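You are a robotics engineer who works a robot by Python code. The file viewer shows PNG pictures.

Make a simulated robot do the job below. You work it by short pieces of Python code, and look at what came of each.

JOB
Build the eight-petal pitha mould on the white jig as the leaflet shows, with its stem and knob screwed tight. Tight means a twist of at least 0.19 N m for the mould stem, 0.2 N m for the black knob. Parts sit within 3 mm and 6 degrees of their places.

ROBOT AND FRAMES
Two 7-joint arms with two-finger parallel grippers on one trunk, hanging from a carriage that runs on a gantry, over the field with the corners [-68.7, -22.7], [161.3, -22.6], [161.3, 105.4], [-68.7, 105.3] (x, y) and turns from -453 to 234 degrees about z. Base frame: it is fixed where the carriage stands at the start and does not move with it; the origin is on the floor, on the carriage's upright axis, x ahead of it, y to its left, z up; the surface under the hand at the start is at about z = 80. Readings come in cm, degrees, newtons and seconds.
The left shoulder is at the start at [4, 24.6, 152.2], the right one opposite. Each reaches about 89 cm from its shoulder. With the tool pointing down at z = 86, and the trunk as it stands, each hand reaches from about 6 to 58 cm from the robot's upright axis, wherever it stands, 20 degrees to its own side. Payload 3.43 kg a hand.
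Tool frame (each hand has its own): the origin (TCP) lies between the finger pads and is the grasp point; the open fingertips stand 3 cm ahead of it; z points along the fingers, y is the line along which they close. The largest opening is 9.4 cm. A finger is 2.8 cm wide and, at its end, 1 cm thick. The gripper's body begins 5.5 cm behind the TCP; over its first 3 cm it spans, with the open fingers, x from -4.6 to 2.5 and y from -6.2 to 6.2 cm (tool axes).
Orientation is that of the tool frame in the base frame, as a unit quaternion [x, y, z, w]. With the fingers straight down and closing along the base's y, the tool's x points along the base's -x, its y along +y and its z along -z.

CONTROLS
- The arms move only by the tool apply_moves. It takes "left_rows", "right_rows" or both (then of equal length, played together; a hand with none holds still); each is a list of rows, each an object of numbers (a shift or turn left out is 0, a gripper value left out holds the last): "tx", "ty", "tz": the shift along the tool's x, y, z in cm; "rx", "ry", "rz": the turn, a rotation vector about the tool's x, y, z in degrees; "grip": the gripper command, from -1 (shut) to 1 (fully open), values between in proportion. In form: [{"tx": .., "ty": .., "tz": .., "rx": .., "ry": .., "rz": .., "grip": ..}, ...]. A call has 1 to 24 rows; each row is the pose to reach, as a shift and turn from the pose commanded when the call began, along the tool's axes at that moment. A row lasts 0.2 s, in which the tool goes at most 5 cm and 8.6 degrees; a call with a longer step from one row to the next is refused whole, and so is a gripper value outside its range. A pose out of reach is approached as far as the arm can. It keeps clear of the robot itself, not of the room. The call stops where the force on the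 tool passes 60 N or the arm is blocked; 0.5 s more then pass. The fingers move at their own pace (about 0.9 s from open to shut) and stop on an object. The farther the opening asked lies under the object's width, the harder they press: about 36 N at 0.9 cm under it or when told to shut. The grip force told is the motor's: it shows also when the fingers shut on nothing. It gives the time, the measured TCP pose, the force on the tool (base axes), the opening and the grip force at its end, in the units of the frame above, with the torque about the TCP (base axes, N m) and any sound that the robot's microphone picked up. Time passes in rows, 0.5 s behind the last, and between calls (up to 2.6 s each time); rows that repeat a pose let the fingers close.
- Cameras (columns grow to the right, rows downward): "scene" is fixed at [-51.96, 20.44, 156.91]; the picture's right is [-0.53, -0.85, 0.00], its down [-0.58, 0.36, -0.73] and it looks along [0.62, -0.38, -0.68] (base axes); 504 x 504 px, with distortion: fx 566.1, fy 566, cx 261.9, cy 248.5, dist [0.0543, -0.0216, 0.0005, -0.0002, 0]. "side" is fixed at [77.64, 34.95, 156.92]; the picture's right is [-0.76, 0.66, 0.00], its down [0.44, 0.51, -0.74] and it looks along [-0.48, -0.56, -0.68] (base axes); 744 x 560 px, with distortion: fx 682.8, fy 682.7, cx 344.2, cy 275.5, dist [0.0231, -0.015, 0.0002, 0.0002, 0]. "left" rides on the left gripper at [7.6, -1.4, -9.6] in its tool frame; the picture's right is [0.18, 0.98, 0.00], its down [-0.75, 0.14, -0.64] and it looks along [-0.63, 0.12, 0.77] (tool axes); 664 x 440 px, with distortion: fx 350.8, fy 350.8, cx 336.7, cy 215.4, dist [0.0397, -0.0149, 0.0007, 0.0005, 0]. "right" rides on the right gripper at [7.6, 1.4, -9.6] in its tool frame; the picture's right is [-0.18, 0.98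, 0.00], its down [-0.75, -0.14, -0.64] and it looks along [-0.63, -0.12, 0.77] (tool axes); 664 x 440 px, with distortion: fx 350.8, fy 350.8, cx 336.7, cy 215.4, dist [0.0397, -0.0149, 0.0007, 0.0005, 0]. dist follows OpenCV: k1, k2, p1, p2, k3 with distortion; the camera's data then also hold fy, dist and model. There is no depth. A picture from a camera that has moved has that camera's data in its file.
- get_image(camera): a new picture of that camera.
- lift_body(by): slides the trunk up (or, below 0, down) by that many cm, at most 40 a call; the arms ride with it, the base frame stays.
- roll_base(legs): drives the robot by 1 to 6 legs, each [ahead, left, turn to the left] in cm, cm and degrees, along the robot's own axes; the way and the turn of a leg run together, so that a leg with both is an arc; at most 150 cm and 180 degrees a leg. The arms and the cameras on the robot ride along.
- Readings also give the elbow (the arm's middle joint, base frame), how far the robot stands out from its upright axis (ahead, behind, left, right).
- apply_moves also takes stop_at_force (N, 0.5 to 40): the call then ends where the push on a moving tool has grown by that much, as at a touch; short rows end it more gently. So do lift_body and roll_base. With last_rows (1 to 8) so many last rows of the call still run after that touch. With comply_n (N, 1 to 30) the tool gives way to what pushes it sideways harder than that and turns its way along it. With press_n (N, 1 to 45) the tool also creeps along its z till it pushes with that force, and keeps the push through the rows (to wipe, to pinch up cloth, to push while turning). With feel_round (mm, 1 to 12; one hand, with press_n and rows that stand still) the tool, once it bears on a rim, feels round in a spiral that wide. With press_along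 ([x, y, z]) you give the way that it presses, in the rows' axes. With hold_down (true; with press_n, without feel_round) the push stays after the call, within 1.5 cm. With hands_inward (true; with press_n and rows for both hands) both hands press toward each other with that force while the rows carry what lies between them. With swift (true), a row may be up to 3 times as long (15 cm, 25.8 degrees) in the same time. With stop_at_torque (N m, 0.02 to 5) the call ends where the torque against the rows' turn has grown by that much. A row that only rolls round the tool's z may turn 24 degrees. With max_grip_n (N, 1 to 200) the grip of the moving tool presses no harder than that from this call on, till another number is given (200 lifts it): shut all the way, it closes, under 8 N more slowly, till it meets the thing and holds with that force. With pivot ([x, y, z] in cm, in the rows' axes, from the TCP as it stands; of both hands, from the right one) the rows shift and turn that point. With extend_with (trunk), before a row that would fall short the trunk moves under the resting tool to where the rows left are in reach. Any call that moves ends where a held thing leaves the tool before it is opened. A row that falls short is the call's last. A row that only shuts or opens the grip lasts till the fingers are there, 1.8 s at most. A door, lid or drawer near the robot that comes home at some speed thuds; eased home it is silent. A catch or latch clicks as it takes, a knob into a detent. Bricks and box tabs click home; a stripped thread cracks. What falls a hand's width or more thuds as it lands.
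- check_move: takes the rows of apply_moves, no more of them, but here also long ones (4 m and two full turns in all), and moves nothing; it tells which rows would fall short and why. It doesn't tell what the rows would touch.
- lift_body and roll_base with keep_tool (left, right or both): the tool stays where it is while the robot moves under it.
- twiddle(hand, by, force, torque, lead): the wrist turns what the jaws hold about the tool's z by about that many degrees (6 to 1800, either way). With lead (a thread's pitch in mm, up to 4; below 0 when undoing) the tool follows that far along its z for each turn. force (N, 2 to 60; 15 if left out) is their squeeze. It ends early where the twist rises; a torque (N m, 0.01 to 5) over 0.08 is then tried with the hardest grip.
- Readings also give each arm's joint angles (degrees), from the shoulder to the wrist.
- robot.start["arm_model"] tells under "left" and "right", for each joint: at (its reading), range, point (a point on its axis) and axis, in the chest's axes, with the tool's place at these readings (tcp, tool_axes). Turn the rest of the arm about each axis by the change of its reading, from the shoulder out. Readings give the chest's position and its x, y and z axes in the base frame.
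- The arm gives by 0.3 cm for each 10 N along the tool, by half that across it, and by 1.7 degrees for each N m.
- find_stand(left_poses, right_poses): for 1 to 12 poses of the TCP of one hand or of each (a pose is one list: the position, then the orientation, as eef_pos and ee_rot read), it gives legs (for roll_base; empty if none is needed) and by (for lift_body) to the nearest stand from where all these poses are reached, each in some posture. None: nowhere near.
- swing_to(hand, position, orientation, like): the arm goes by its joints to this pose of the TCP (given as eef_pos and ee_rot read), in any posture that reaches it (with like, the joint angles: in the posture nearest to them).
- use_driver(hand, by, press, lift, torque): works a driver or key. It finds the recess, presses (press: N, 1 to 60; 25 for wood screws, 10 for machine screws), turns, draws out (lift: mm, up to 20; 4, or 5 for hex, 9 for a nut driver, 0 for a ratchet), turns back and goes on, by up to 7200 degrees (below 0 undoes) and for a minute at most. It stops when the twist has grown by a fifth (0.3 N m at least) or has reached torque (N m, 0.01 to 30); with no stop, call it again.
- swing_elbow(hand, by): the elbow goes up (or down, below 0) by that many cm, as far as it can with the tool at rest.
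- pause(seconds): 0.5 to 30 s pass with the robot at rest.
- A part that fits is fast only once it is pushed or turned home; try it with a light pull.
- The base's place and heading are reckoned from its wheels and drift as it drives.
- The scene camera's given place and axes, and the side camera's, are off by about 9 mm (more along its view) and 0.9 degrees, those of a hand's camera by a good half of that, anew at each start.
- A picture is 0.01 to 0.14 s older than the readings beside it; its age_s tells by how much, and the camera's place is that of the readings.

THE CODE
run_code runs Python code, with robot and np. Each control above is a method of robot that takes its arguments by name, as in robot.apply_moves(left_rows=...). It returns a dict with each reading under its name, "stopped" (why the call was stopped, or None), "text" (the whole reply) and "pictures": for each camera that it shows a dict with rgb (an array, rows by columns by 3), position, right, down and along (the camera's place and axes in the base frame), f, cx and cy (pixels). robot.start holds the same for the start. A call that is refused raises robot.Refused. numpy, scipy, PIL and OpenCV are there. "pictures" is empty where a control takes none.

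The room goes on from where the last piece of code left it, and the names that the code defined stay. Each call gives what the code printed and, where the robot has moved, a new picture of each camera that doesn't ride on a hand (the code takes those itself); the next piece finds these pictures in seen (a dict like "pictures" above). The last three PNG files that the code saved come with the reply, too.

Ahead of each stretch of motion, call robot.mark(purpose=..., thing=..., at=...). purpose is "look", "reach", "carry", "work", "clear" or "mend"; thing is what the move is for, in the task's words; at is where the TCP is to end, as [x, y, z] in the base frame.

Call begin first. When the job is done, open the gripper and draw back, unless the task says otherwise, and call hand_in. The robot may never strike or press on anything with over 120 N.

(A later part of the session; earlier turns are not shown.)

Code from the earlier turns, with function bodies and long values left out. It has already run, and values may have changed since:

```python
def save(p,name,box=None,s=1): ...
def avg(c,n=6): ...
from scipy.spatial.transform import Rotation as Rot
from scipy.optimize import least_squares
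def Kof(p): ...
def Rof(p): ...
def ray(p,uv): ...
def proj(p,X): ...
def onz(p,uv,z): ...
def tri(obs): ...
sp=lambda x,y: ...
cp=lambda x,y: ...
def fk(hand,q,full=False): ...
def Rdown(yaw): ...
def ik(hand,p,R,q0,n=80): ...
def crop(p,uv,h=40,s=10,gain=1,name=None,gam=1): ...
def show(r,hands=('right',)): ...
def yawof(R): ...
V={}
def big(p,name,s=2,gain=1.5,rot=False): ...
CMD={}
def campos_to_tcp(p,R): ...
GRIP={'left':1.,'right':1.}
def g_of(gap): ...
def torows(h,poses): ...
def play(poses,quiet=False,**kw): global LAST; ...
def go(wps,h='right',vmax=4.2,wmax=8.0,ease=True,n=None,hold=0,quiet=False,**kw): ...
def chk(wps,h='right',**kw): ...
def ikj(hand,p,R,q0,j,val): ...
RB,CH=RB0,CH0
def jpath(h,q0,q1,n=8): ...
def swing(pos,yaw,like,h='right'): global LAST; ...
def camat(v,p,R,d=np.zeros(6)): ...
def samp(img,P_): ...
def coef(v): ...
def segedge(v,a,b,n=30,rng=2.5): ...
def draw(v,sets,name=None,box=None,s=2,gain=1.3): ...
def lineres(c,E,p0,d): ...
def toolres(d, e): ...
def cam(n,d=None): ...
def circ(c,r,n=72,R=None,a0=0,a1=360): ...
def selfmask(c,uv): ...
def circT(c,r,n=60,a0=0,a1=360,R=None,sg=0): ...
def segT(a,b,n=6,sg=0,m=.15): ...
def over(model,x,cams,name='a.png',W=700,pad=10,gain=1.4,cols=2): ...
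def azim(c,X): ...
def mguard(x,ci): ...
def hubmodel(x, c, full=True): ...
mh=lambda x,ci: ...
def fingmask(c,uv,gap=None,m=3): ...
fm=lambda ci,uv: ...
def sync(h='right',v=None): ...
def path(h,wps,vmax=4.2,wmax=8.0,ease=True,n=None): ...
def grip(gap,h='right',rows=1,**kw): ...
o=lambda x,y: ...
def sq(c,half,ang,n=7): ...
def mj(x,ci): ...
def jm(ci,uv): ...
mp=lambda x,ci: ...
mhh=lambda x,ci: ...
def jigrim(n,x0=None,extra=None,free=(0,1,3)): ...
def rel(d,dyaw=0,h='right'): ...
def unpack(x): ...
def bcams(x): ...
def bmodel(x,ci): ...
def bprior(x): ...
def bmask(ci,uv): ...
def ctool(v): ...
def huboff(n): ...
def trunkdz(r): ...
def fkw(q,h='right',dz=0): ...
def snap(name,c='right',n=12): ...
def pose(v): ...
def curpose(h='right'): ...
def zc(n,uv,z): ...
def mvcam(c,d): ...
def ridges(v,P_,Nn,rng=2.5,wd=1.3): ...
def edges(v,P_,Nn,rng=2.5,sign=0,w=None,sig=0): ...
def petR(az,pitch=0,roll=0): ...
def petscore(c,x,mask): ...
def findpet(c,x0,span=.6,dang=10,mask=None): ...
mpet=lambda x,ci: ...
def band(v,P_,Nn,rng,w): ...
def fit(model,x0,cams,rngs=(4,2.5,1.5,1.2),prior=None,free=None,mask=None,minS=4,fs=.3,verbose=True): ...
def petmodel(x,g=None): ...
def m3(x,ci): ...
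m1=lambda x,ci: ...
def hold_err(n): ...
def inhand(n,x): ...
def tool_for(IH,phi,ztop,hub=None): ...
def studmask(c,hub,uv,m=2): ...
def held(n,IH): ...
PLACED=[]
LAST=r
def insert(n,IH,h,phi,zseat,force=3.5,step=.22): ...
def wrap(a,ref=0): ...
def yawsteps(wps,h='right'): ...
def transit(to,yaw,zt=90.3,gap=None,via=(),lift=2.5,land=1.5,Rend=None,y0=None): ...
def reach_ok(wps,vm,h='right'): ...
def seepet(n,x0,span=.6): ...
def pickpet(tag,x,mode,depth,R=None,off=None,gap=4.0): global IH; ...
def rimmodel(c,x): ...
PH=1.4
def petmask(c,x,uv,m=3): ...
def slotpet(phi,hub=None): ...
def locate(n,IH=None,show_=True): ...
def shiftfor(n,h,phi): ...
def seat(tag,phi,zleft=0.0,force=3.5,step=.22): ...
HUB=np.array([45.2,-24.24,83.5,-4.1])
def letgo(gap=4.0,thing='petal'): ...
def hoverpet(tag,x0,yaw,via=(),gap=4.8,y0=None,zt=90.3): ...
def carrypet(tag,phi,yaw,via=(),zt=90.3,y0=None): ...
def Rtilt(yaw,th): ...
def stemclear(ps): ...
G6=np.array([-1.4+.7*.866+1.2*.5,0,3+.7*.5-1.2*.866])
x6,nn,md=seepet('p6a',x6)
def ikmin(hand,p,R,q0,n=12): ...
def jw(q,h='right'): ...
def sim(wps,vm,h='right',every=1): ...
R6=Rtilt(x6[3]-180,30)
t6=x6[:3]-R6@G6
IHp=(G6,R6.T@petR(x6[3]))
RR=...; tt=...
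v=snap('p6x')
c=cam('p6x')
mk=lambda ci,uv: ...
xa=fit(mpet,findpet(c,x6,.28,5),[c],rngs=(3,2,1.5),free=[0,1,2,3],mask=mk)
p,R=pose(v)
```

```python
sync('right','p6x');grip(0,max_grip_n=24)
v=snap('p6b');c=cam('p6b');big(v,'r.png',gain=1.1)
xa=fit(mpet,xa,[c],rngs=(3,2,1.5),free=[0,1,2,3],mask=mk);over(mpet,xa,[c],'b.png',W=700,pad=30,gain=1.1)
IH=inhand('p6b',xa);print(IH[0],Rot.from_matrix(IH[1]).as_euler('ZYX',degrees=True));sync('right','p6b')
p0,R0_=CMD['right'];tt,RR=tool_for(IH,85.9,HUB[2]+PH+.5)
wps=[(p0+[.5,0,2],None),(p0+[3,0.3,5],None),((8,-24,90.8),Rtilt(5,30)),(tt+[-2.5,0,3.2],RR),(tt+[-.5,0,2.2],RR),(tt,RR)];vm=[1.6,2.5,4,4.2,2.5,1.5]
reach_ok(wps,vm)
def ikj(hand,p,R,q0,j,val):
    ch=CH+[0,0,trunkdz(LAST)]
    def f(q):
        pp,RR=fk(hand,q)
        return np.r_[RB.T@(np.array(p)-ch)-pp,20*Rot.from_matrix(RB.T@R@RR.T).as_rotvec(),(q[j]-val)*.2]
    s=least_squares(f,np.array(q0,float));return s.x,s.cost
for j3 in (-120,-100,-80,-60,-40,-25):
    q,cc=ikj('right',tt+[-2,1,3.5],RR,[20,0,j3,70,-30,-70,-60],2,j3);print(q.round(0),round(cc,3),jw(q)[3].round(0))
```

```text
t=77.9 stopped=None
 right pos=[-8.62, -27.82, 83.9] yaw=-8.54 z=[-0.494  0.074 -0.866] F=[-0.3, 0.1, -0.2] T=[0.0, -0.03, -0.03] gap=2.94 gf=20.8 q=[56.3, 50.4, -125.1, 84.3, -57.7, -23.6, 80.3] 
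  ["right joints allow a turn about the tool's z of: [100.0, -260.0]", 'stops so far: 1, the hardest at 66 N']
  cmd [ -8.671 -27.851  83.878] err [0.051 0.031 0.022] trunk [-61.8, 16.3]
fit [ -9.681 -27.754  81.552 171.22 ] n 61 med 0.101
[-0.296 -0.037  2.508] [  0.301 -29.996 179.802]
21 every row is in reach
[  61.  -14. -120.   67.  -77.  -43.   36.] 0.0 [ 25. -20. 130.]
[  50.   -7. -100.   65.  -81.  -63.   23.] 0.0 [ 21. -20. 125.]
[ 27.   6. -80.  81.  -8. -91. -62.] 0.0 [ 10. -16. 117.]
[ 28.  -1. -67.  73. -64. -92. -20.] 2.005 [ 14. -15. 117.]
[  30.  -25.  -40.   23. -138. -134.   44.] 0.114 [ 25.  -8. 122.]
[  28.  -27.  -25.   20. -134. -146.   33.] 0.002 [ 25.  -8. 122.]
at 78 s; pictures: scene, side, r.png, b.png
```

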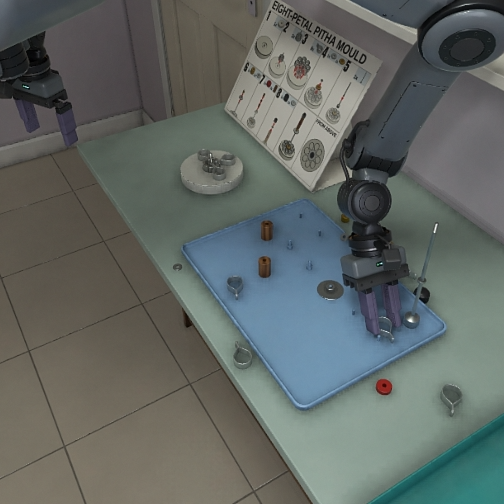

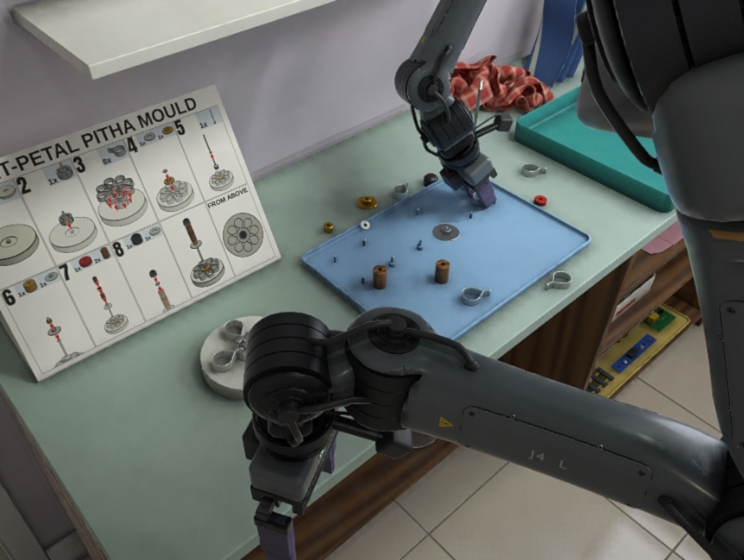

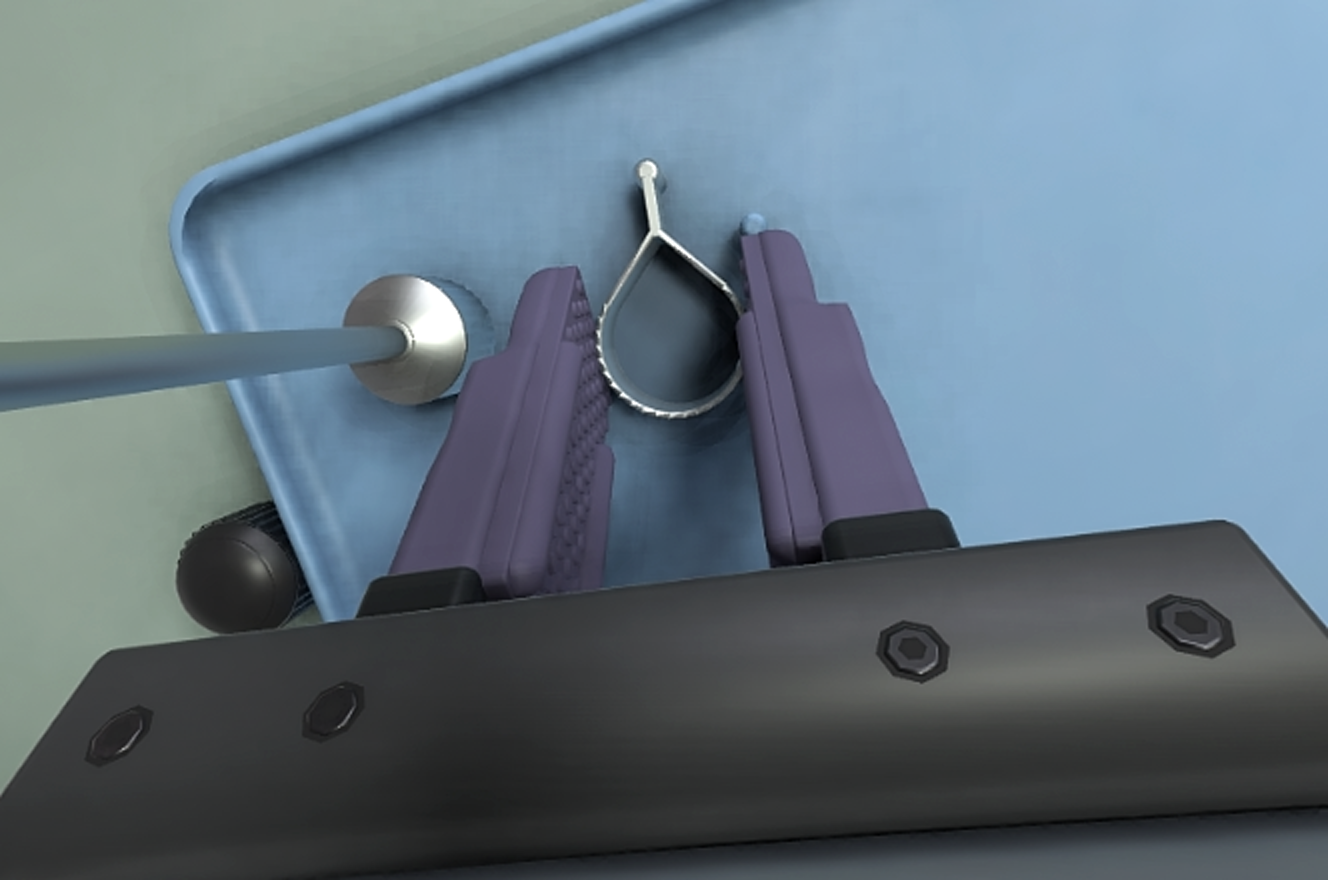

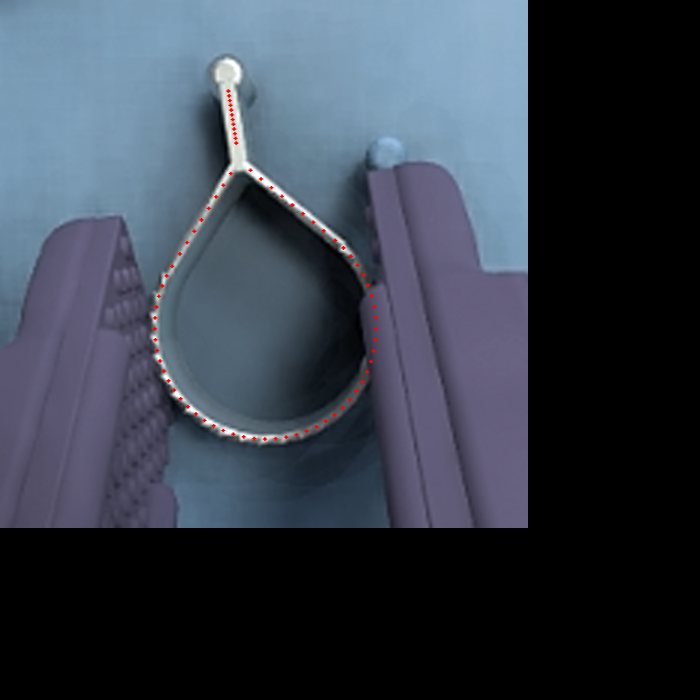

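```python
robot.mark(purpose='carry',thing='petal',at=[float(a) for a in tt-[0,0,1.9]])
go(wps,vmax=vm);print(LAST['right_elbow'])
snap('p6c');j,h,xp=locate('p6c',IH);big(V['p6c'],'r.png',gain=1.2);shiftfor('p6c',h,85.9)
```

```text
t=82.5 stopped=None
 right pos=[45.6, -19.12, 87.91] yaw=85.87 z=[-0.037 -0.501 -0.864] F=[0.2, 0.0, -0.8] T=[-0.01, 0.01, -0.03] gap=2.95 gf=20.8 q=[56.8, -17.1, -121.0, 54.0, -68.5, -42.5, 25.1] 
  ["right joints allow a turn about the tool's z of: [290.0, -200.0]", 'stops so far: 1, the hardest at 66 N']
  cmd [ 45.536 -18.954  87.72 ] err [ 0.064 -0.166  0.19 ] trunk [-61.8, 16.3]
[25.83, -17.86, 127.79]
fit [ 45.092 -24.246  82.075   2.3  ] n 104 med 0.143
fit [ 45.09  -24.261  83.495  -4.747   1.982   1.434   0.172] n 106 med 0.308
hub-jig [-0.002 -0.015]
shift [-0.11   0.039 -0.645] rot [ 0.174 -0.036  0.249]
at 82 s; pictures: scene, side, a.png, r.png
```

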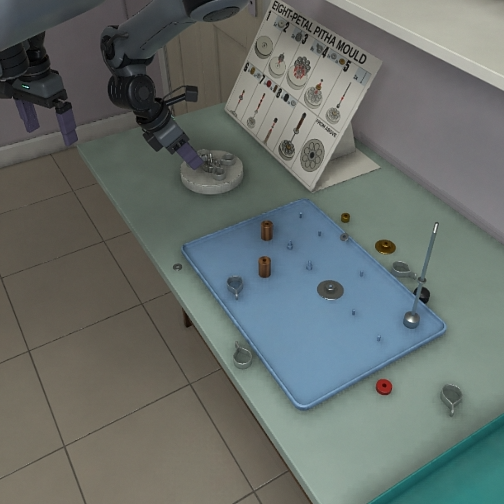

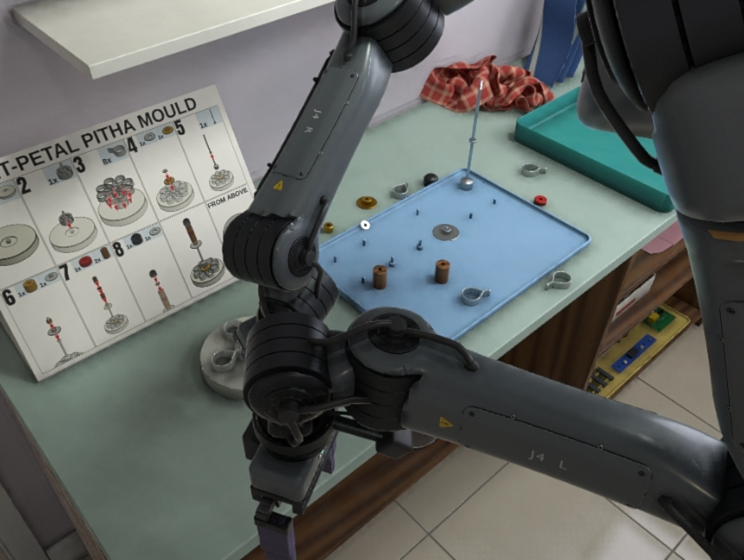

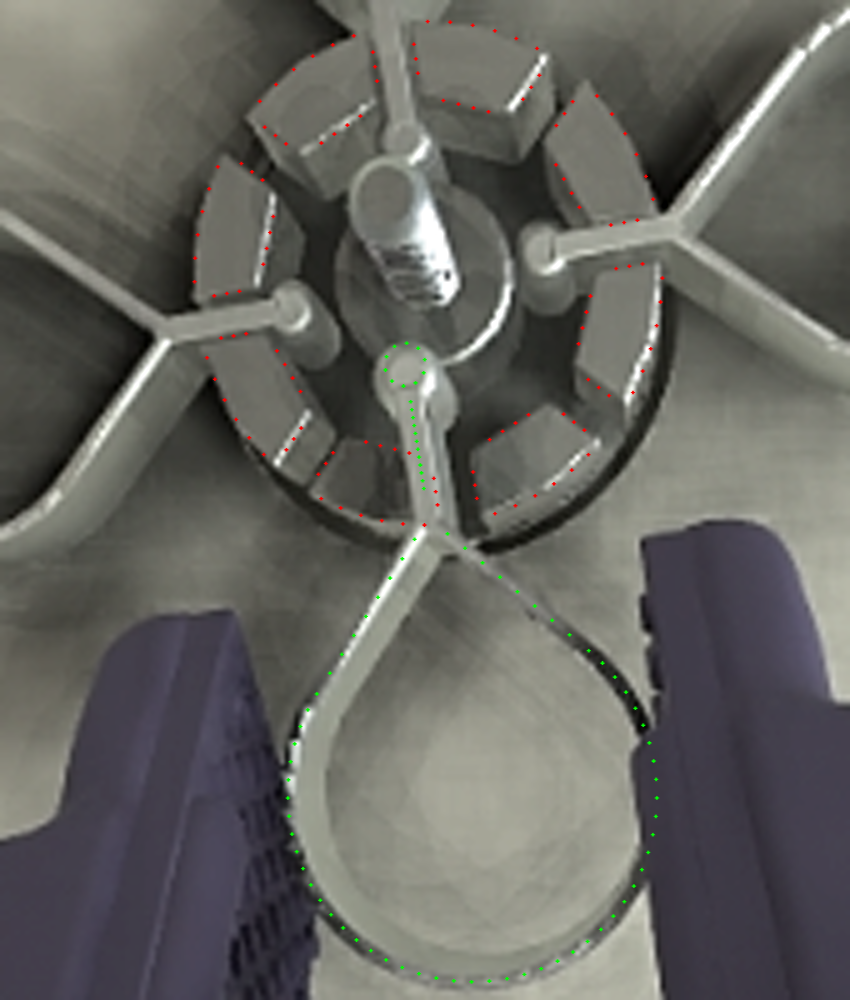

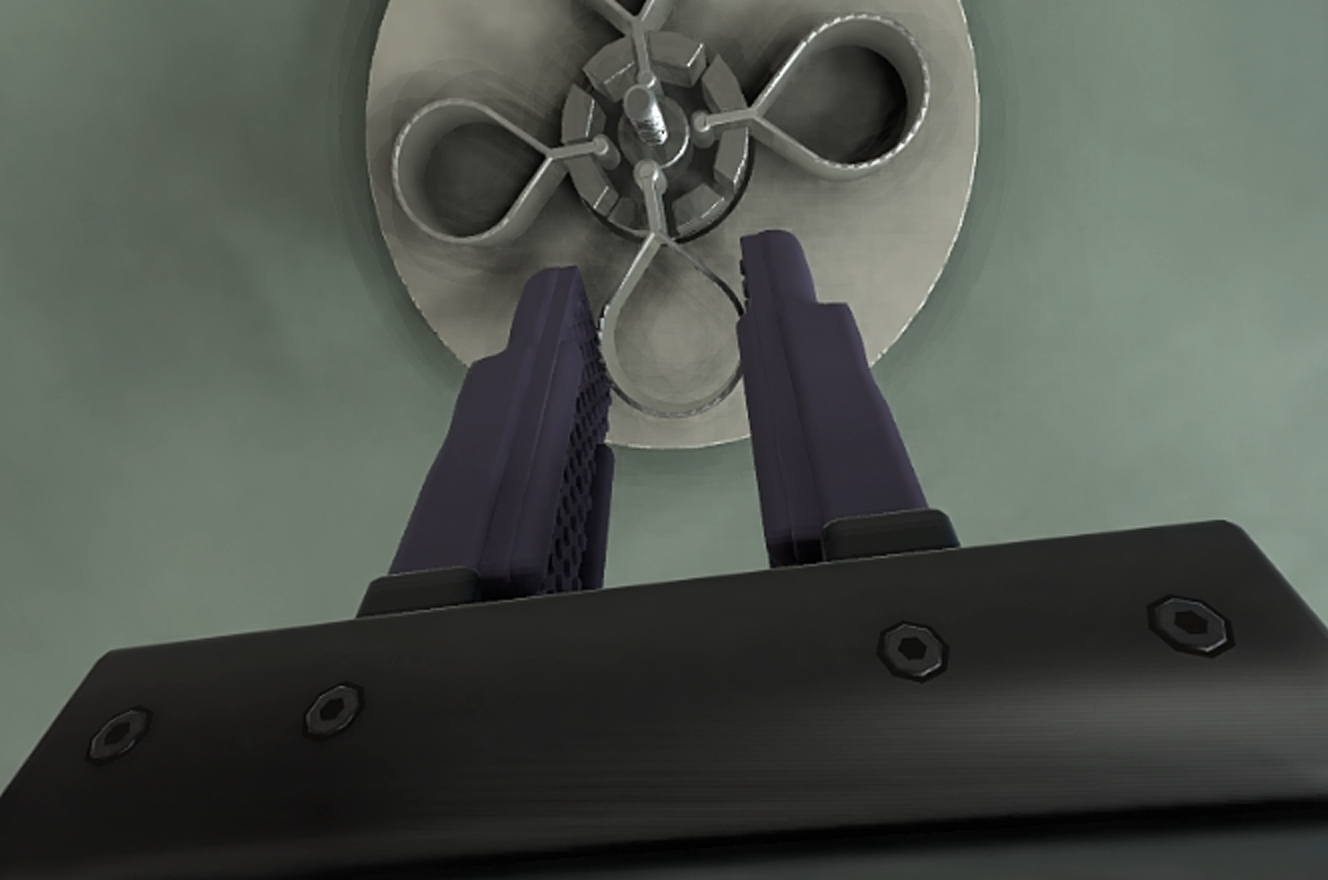

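```python
def seat(tag,phi,zleft=0.0,force=3.5,step=.22):
    j,h,xp=locate(tag+'c',IH,False);d,dy=shiftfor(tag+'c',h,phi)
    robot.mark(purpose='carry',thing='petal',at=[float(a) for a in CMD['right'][0]+d-[0,0,PH-zleft]])
    n=tag+'c'
    for k,(zz,g) in enumerate(((.17,.8),(.08,.6))):
        if k and np.linalg.norm(d[:2])<.09: break
        go([rel([g*d[0],g*d[1],min(0,d[2]+zz)],dy*g)],n=2,ease=False,quiet=True)
        n=tag+'de'[k];snap(n);j,h,xp=locate(n,IH,False);d,dy=shiftfor(n,h,phi)
    dz=d[2]-PH+zleft-(.15 if zleft==0 else 0);z0=min(0,d[2]+.08)
    zs=np.r_[z0,np.arange(z0-step*.6,dz+.05,-step),dz]
    robot.mark(purpose='work',thing='petal',at=[float(a) for a in CMD['right'][0]+[d[0],d[1],dz]])
    play({'right':[(*rel([.6*d[0],.6*d[1],z],dy*.6),GRIP['right']) for z in zs]},stop_at_force=force)
    snap(tag+'f');j,h,xp=locate(tag+'f',IH);print('petal top over hub top',xp[2]-h[2]);sync('right',tag+'f')
    return xp[2]-h[2]
up=seat('p6',85.9)
```

```text
fit [ 45.092 -24.246  82.075   2.3  ] n 104 med 0.143
fit [ 45.09  -24.261  83.495  -4.747   1.982   1.434   0.172] n 106 med 0.308
hub-jig [-0.002 -0.015]
shift [-0.11   0.039 -0.645] rot [ 0.174 -0.036  0.249]
fit [ 45.128 -24.256  82.15    2.3  ] n 104 med 0.128
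fit [ 45.122 -24.277  83.57   -4.634   1.982   1.434   0.172] n 108 med 0.3
hub-jig [-0.005 -0.021]
shift [-0.035  0.068 -0.106] rot [ 0.127  0.012 -0.248]
t=85.8 stopped=stopped in row 9 (right hand): the force on the tool changed by as much as was asked; the commanded pose now lies on the row's line, as far along as the tool got
 right pos=[45.53, -18.97, 85.85] yaw=85.89 z=[-0.036 -0.5   -0.865] F=[-0.6, -0.2, -0.5] T=[0.02, 0.0, -0.01] gap=2.95 gf=20.6 q=[50.8, -14.7, -113.3, 49.6, -63.7, -50.8, 13.7] 
  ["right joints allow a turn about the tool's z of: [290.0, -200.0]", 'stops so far: 1, the hardest at 66 N', "stopped in row 9 (right hand): the force on the tool changed by as much as was asked; the commanded pose now lies on the row's line, as far along as the tool got"]
  cmd [ 45.53 -18.97  85.85] err [0. 0. 0.] trunk [-61.7, 16.4]
fit [ 45.072 -24.243  82.071   2.3  ] n 99 med 0.16
fit [ 45.074 -24.251  83.491  -4.284   1.982   1.434   0.172] n 83 med 0.343
hub-jig [ 0.002 -0.009]
petal top over hub top -0.0355891854216992
at 86 s; pictures: scene, side, a.png
```

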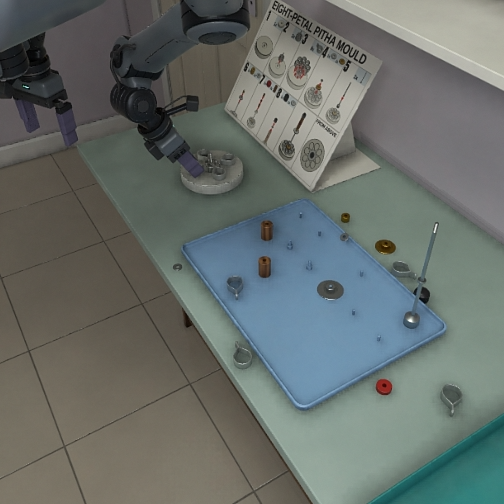

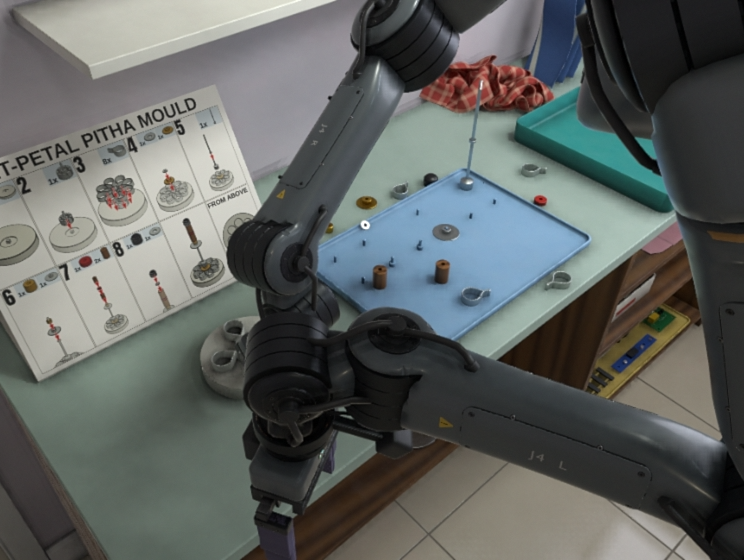

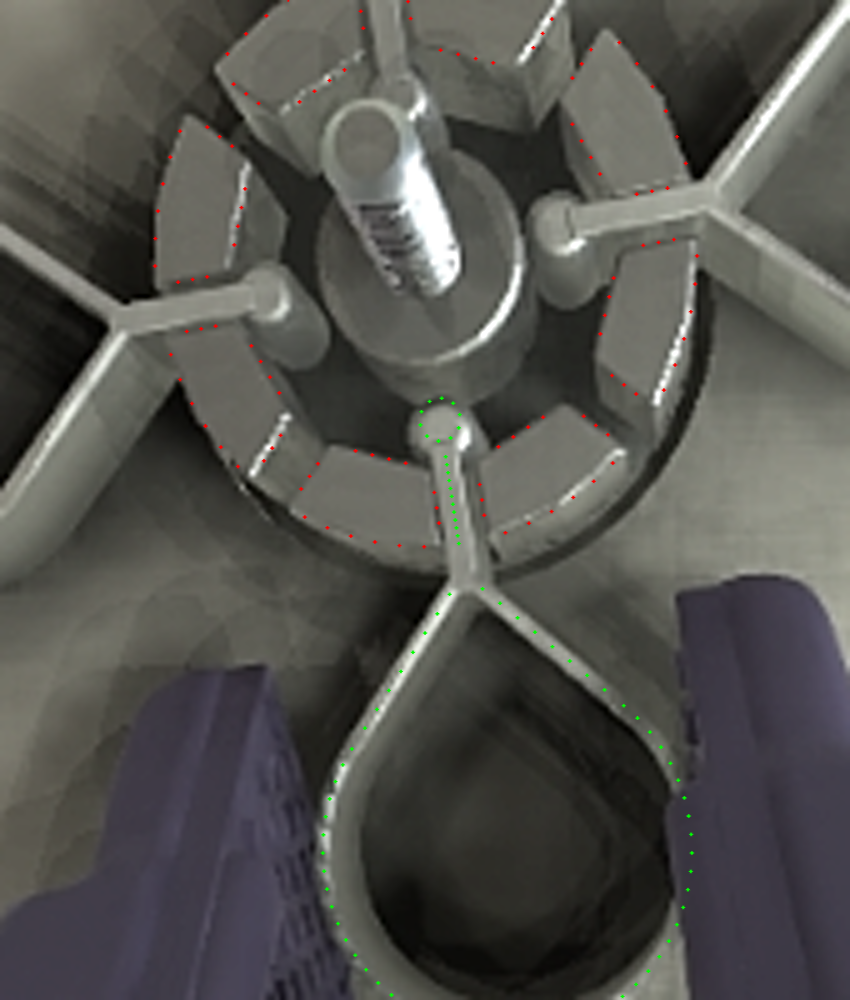

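```python
PLACED.append(85.9);JIG=np.array([45.13,-24.26,82.08]);HUB=np.array([45.13,-24.26,83.5,-4.2])
c=cam('r2');x4p=findpet(c,[11.86,-11.5,81.6,155.4]);x4p=fit(mpet,x4p,[c],rngs=(3,2,1.5),free=[0,1,3])
p0,R0_=CMD['right'];to=np.r_[x4p[:2],86.1]
wps=[(p0+[0,.3,2],None),(p0+[-1.5,1,4.2],None),((15,-12.5,90.3),x4p[3]-180+5,4.6),(to+[.6,0,2.6],x4p[3]-180),(to,None)];vm=[2,3,4.2,3,1.6]
reach_ok(wps,vm);sim(wps,vm,every=2)
```

```text
fit [ 11.777 -11.691  81.6   156.054] n 73 med 0.104
20 every row is in reach
[ 45.5 -18.9  86.4] [  51.  -14. -112.   51.  -65.  -51.   15.] elbow [ 24. -17. 125.] j5 [ 48. -12. 110.]
[ 43.4 -17.8  90. ] [  53.  -10. -107.   63.  -78.  -56.   28.] elbow [ 23. -20. 126.] j5 [ 47. -12. 113.]
[ 39.2 -17.1  90. ] [  49.   -4. -101.   70.  -86.  -58.   46.] elbow [ 19. -21. 124.] j5 [ 44. -13. 113.]
[ 35.  -16.3  90.1] [ 46.   3. -97.  78. -92. -58.  64.] elbow [ 16. -22. 123.] j5 [ 41. -14. 113.]
[ 30.7 -15.5  90.1] [ 43.  10. -93.  87. -94. -58.  79.] elbow [ 11. -23. 122.] j5 [ 37. -15. 113.]
[ 26.5 -14.7  90.2] [ 40.  19. -90.  95. -92. -57.  91.] elbow [  6. -24. 121.] j5 [ 32. -16. 114.]
[ 22.3 -13.9  90.2] [ 35.  29. -86. 104. -86. -56.  98.] elbow [ -0. -24. 121.] j5 [ 26. -18. 114.]
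[ 18.1 -13.1  90.3] [ 30.  40. -83. 112. -75. -55. 100.] elbow [ -7. -24. 122.] j5 [ 20. -19. 114.]
[ 13.7 -12.1  89.5] [ 24.  51. -83. 116. -57. -54.  97.] elbow [-14. -22. 125.] j5 [ 12. -18. 113.]
[ 11.9 -11.7  86.6] [ 21.  52. -85. 113. -45. -53.  89.] elbow [-15. -22. 125.] j5 [  9. -17. 110.]
at 86 s; pictures: scene, side
```

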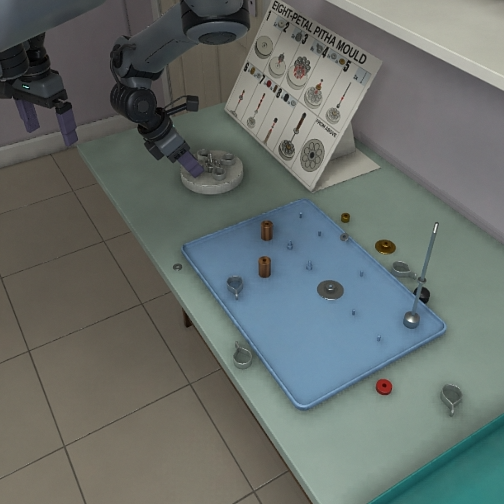

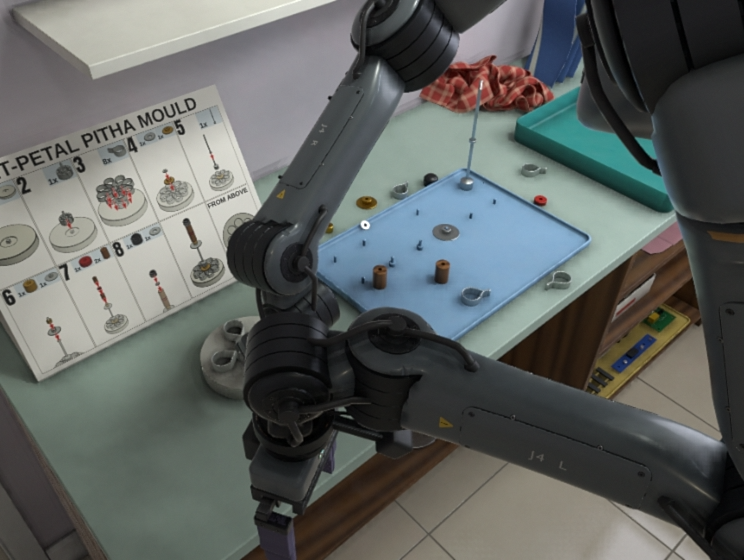

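```python
letgo()
robot.mark(purpose='reach',thing='petal',at=[float(a) for a in to])
wps[0]=(p0+[0,.3,2],None);go(wps,vmax=vm);print(LAST['right_elbow'])
x4p,nn,md=seepet('p4a',x4p);c=cam('p4a');xx=fit(mpet,x4p,[c],rngs=(1.5,),free=[0,1,2,3],mask=lambda ci,uv:fingmask(c,uv,m=1))
```

```text
t=90.8 stopped=None
 right pos=[11.68, -11.84, 86.02] yaw=-23.65 z=[ 0.003  0.004 -1.   ] F=[-0.2, 0.5, 0.0] T=[0.03, -0.01, 0.03] gap=4.66 gf=0.0 q=[47.1, 47.0, -117.9, 112.2, -37.1, -46.3, 102.3] 
  ["right joints allow a turn about the tool's z of: [240.0, -290.0]", 'stops so far: 1, the hardest at 66 N']
  cmd [ 11.777 -11.691  86.1  ] err [-0.097 -0.149 -0.08 ] trunk [-61.7, 16.4]
[-8.98, -28.08, 128.22]
fit [ 11.738 -11.575  81.6   156.488] n 76 med 0.212
fit [ 11.783 -11.606  81.48  156.454] n 76 med 0.096
at 91 s; pictures: scene, side, b.png, r.png
```

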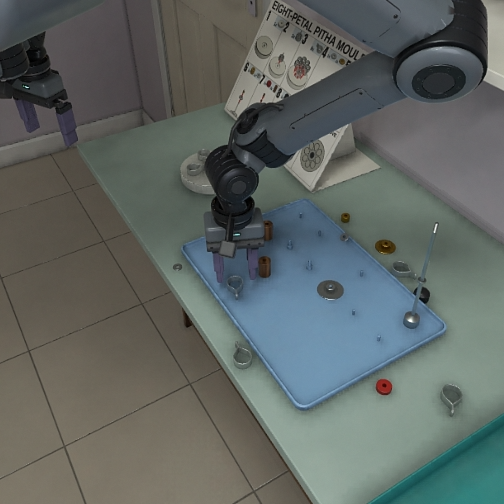

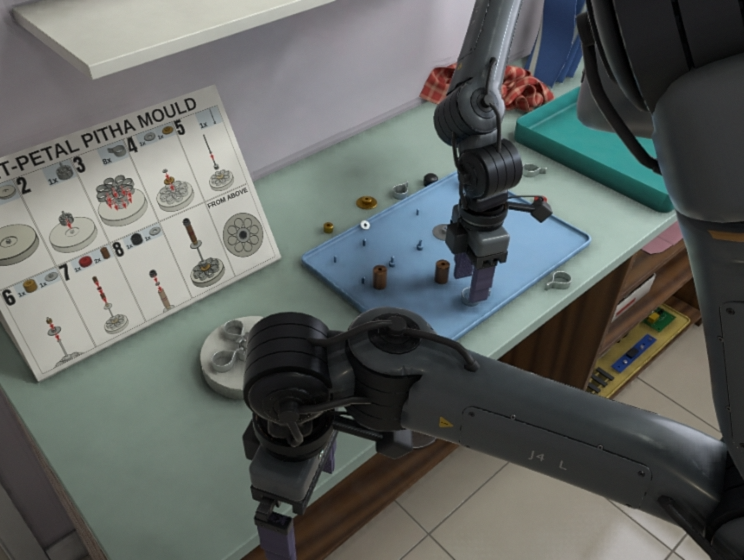

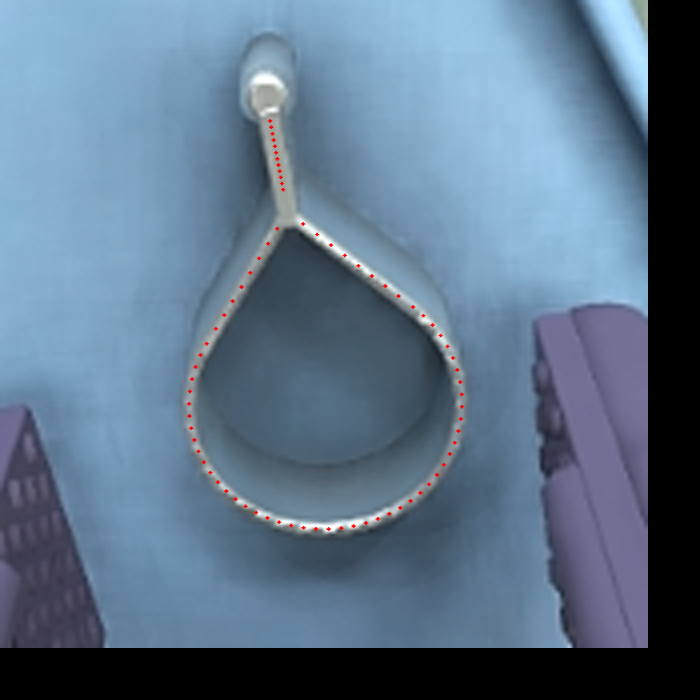

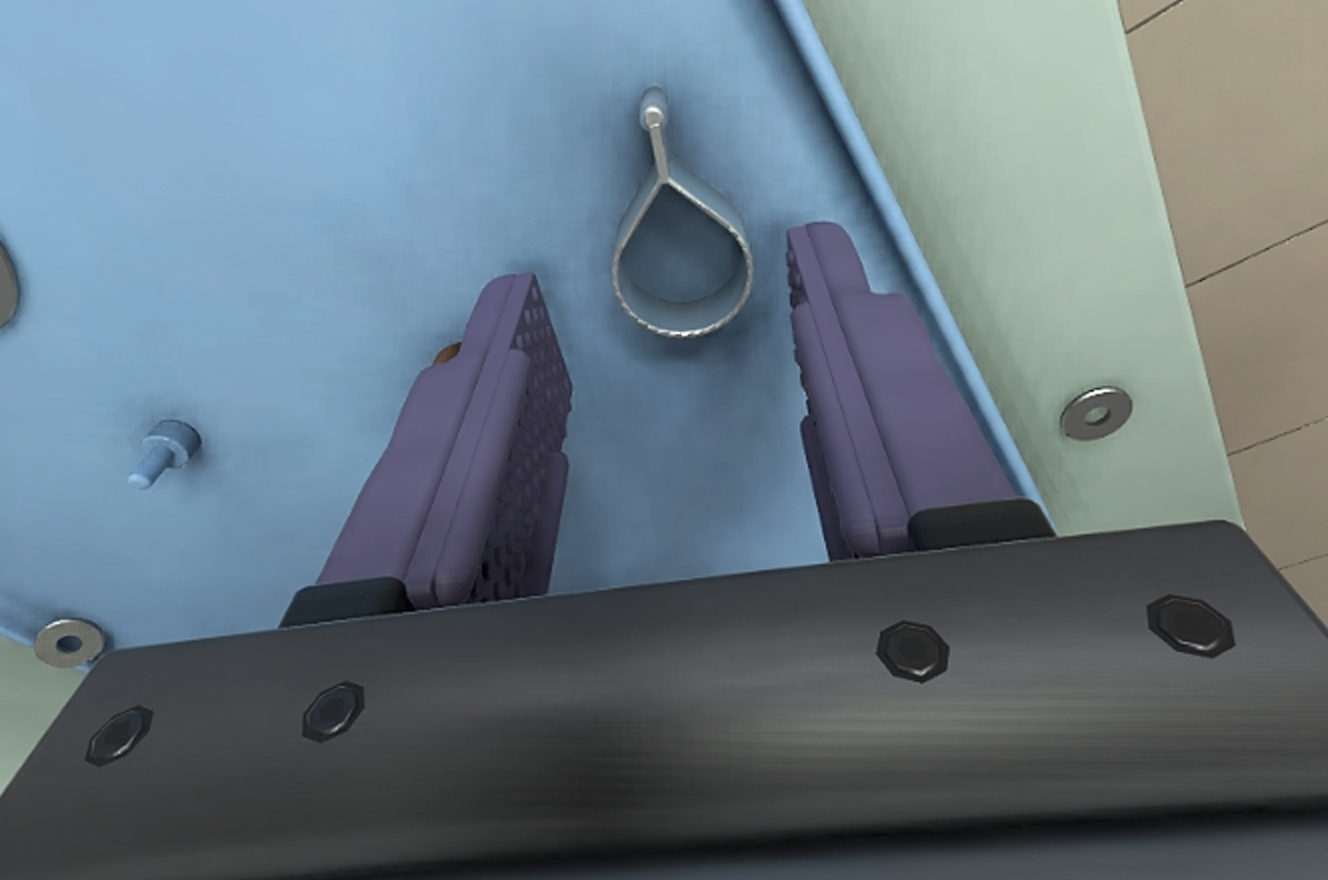

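```python
x4p[:3]=(x4p[:3]+xx[:3]*2)/3
xa=pickpet('p4',x4p,'B',.45)
tt,RR=tool_for(IH,-139.2,HUB[2]+PH+.5);print(tt)
wps,vm=transit(tt,-139.2,zt=90.6,Rend=RR);reach_ok(wps,vm)
qa=ikmin('right',CMD['right'][0]+[0,0,5],CMD['right'][1],LAST['right_joint angles'])
for j5 in (0,20,35):
    q,cc=ikj('right',tt+[-.5,0,2.6],RR,[20,-5,-30,60,j5,-80,90],4,j5);print(q.round(0),cc,jw(q)[3].round(0))
def jpath(h,q0,q1,n=8):
    for t in np.linspace(0,1,n+1):
        q=np.array(q0)*(1-t)+np.array(q1)*t;p,R=fkw(q,h,trunkdz(LAST));print(p.round(1),R[:,2].round(2),round(yawof(R)),jw(q,h)[3].round(0))
q,cc=ikj('right',tt+[-.5,0,2.6],RR,[20,-5,-30,60,0,-80,90],4,0);jpath('right',qa,q)
```

```text
t=92.2 stopped=None
 right pos=[11.94, -11.67, 84.16] yaw=-23.65 z=[ 0.003  0.004 -1.   ] F=[-0.7, 0.5, -0.3] T=[0.04, -0.02, -0.01] gap=4.05 gf=0.0 q=[45.2, 45.2, -118.3, 108.7, -34.1, -45.6, 100.1] 
  ["right joints allow a turn about the tool's z of: [230.0, -290.0]", 'stops so far: 1, the hardest at 66 N']
  cmd [ 11.768 -11.596  84.07 ] err [ 0.172 -0.074  0.09 ] trunk [-61.7, 16.4]
t=93.4 stopped=None
 right pos=[11.96, -11.64, 84.16] yaw=-23.79 z=[-0.005 -0.003 -1.   ] F=[-0.5, 0.1, 0.0] T=[0.0, 0.0, 0.03] gap=2.91 gf=20.1 q=[45.1, 45.0, -118.2, 108.7, -34.5, -46.3, 100.6] 
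  ["right joints allow a turn about the tool's z of: [230.0, -290.0]", 'stops so far: 1, the hardest at 66 N']
  cmd [ 11.768 -11.596  84.07 ] err [ 0.192 -0.044  0.09 ] trunk [-61.7, 16.4]
fit [ 11.814 -11.529  81.494 156.321] n 62 med 0.184
fit [ 11.808 -11.525  81.507 156.297] n 62 med 0.152
in hand [ 0.016 -0.046  2.651] [ -0.042  -0.199 179.77 ]
[ 41.894 -27.128  88.051]
20 every row is in reach
[ 11.  -6. -26.  75.   0. -88. 106.] 1.790703733259229e-24 [ 11.  -7. 114.]
[ 11.  -8. -29.  74.  20. -88.  88.] 4.454831476579143e-22 [ 12.  -7. 114.]
[ 12.  -9. -30.  72.  35. -87.  75.] 1.3151487604871087e-18 [ 13.  -7. 115.]
[ 11.9 -11.5  89.2] [-0. -0. -1.] -24 [-10. -28. 129.]
[ 22.5 -14.7  89.4] [ 0.16 -0.12 -0.98] -31 [ -6. -28. 126.]
[ 32.  -17.8  91.4] [ 0.29 -0.23 -0.93] -42 [ -3. -26. 123.]
[ 39.4 -21.   94.1] [ 0.35 -0.32 -0.88] -54 [ -0. -24. 121.]
[ 44.2 -24.3  96.6] [ 0.35 -0.39 -0.86] -69 [  3. -21. 119.]
[ 46.4 -27.4  97.8] [ 0.28 -0.41 -0.87] -86 [  5. -18. 117.]
[ 46.2 -29.5  97.1] [ 0.19 -0.36 -0.92] -105 [  7. -15. 115.]
[ 44.3 -29.7  94.5] [ 0.08 -0.22 -0.97] -123 [  9. -11. 114.]
[ 41.4 -27.1  90.7] [ 0.    0.01 -1.  ] -139 [ 11.  -7. 114.]
at 93 s; pictures: scene, side, b.png
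```

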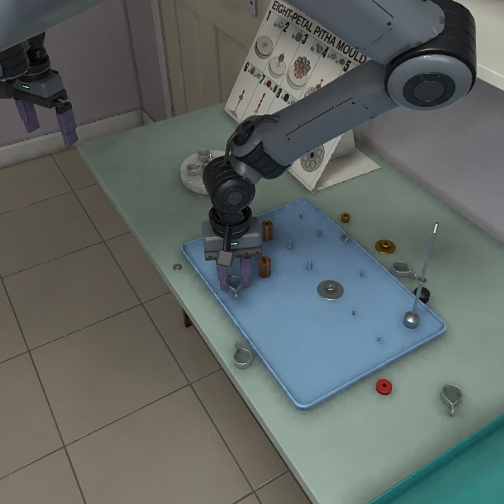

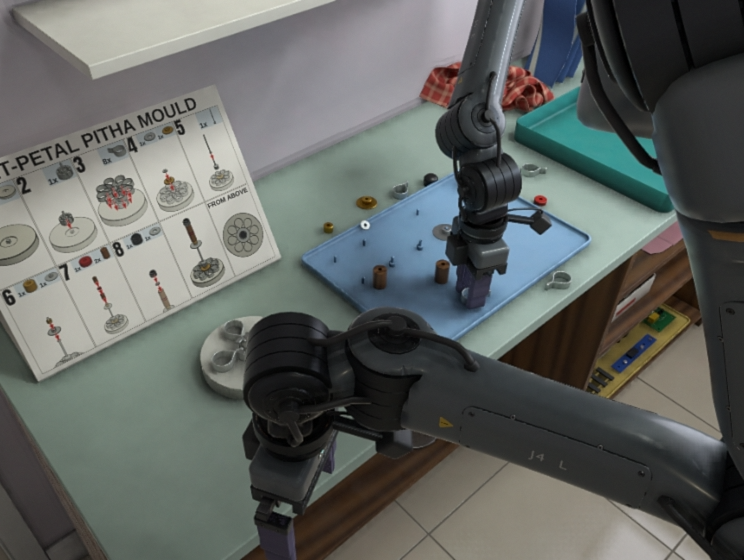

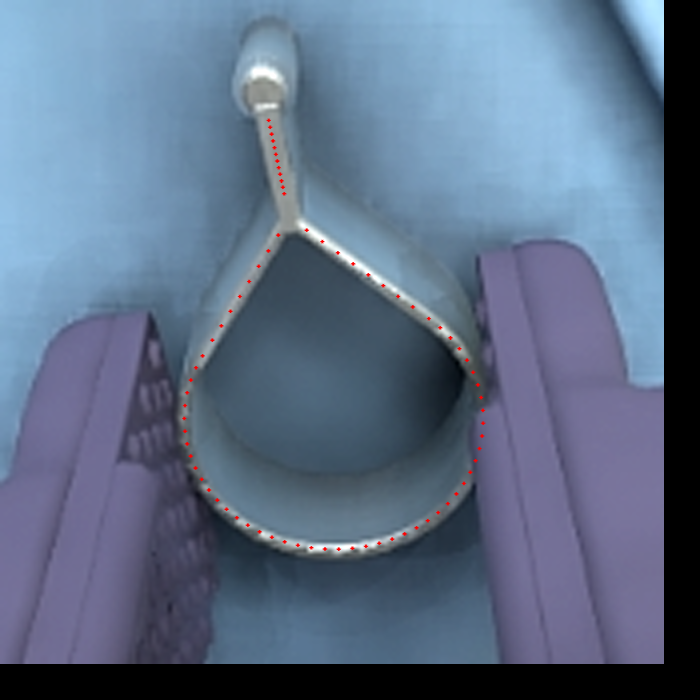

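```python
res=carrypet('p4',-139.2,-139.2,zt=90.7);print(LAST['right_elbow'])
```

```text
21 every row is in reach
t=100.4 stopped=None
 right pos=[41.98, -27.17, 88.32] yaw=-139.03 z=[ 0.002  0.007 -1.   ] F=[0.0, -0.4, 0.3] T=[0.01, -0.02, -0.02] gap=2.91 gf=20.0 q=[12.5, -7.2, -26.6, 69.3, 3.2, -83.7, 102.7] 
  ["right joints allow a turn about the tool's z of: [40.0, -360.0]", 'stops so far: 1, the hardest at 66 N']
  cmd [ 41.894 -27.128  88.051] err [ 0.086 -0.042  0.269] trunk [-61.7, 16.4]
fit [ 44.993 -24.236  82.134   2.3  ] n 76 med 0.133
fit [ 45.024 -24.242  83.554  -5.255   1.982   1.434   0.172] n 53 med 0.266
hub-jig [ 0.031 -0.006]
shift [-0.191  0.077 -0.671] rot [-0.112  0.106 -0.213]
[12.06, -7.52, 114.22]
at 100 s; pictures: scene, side, a.png, r.png
```

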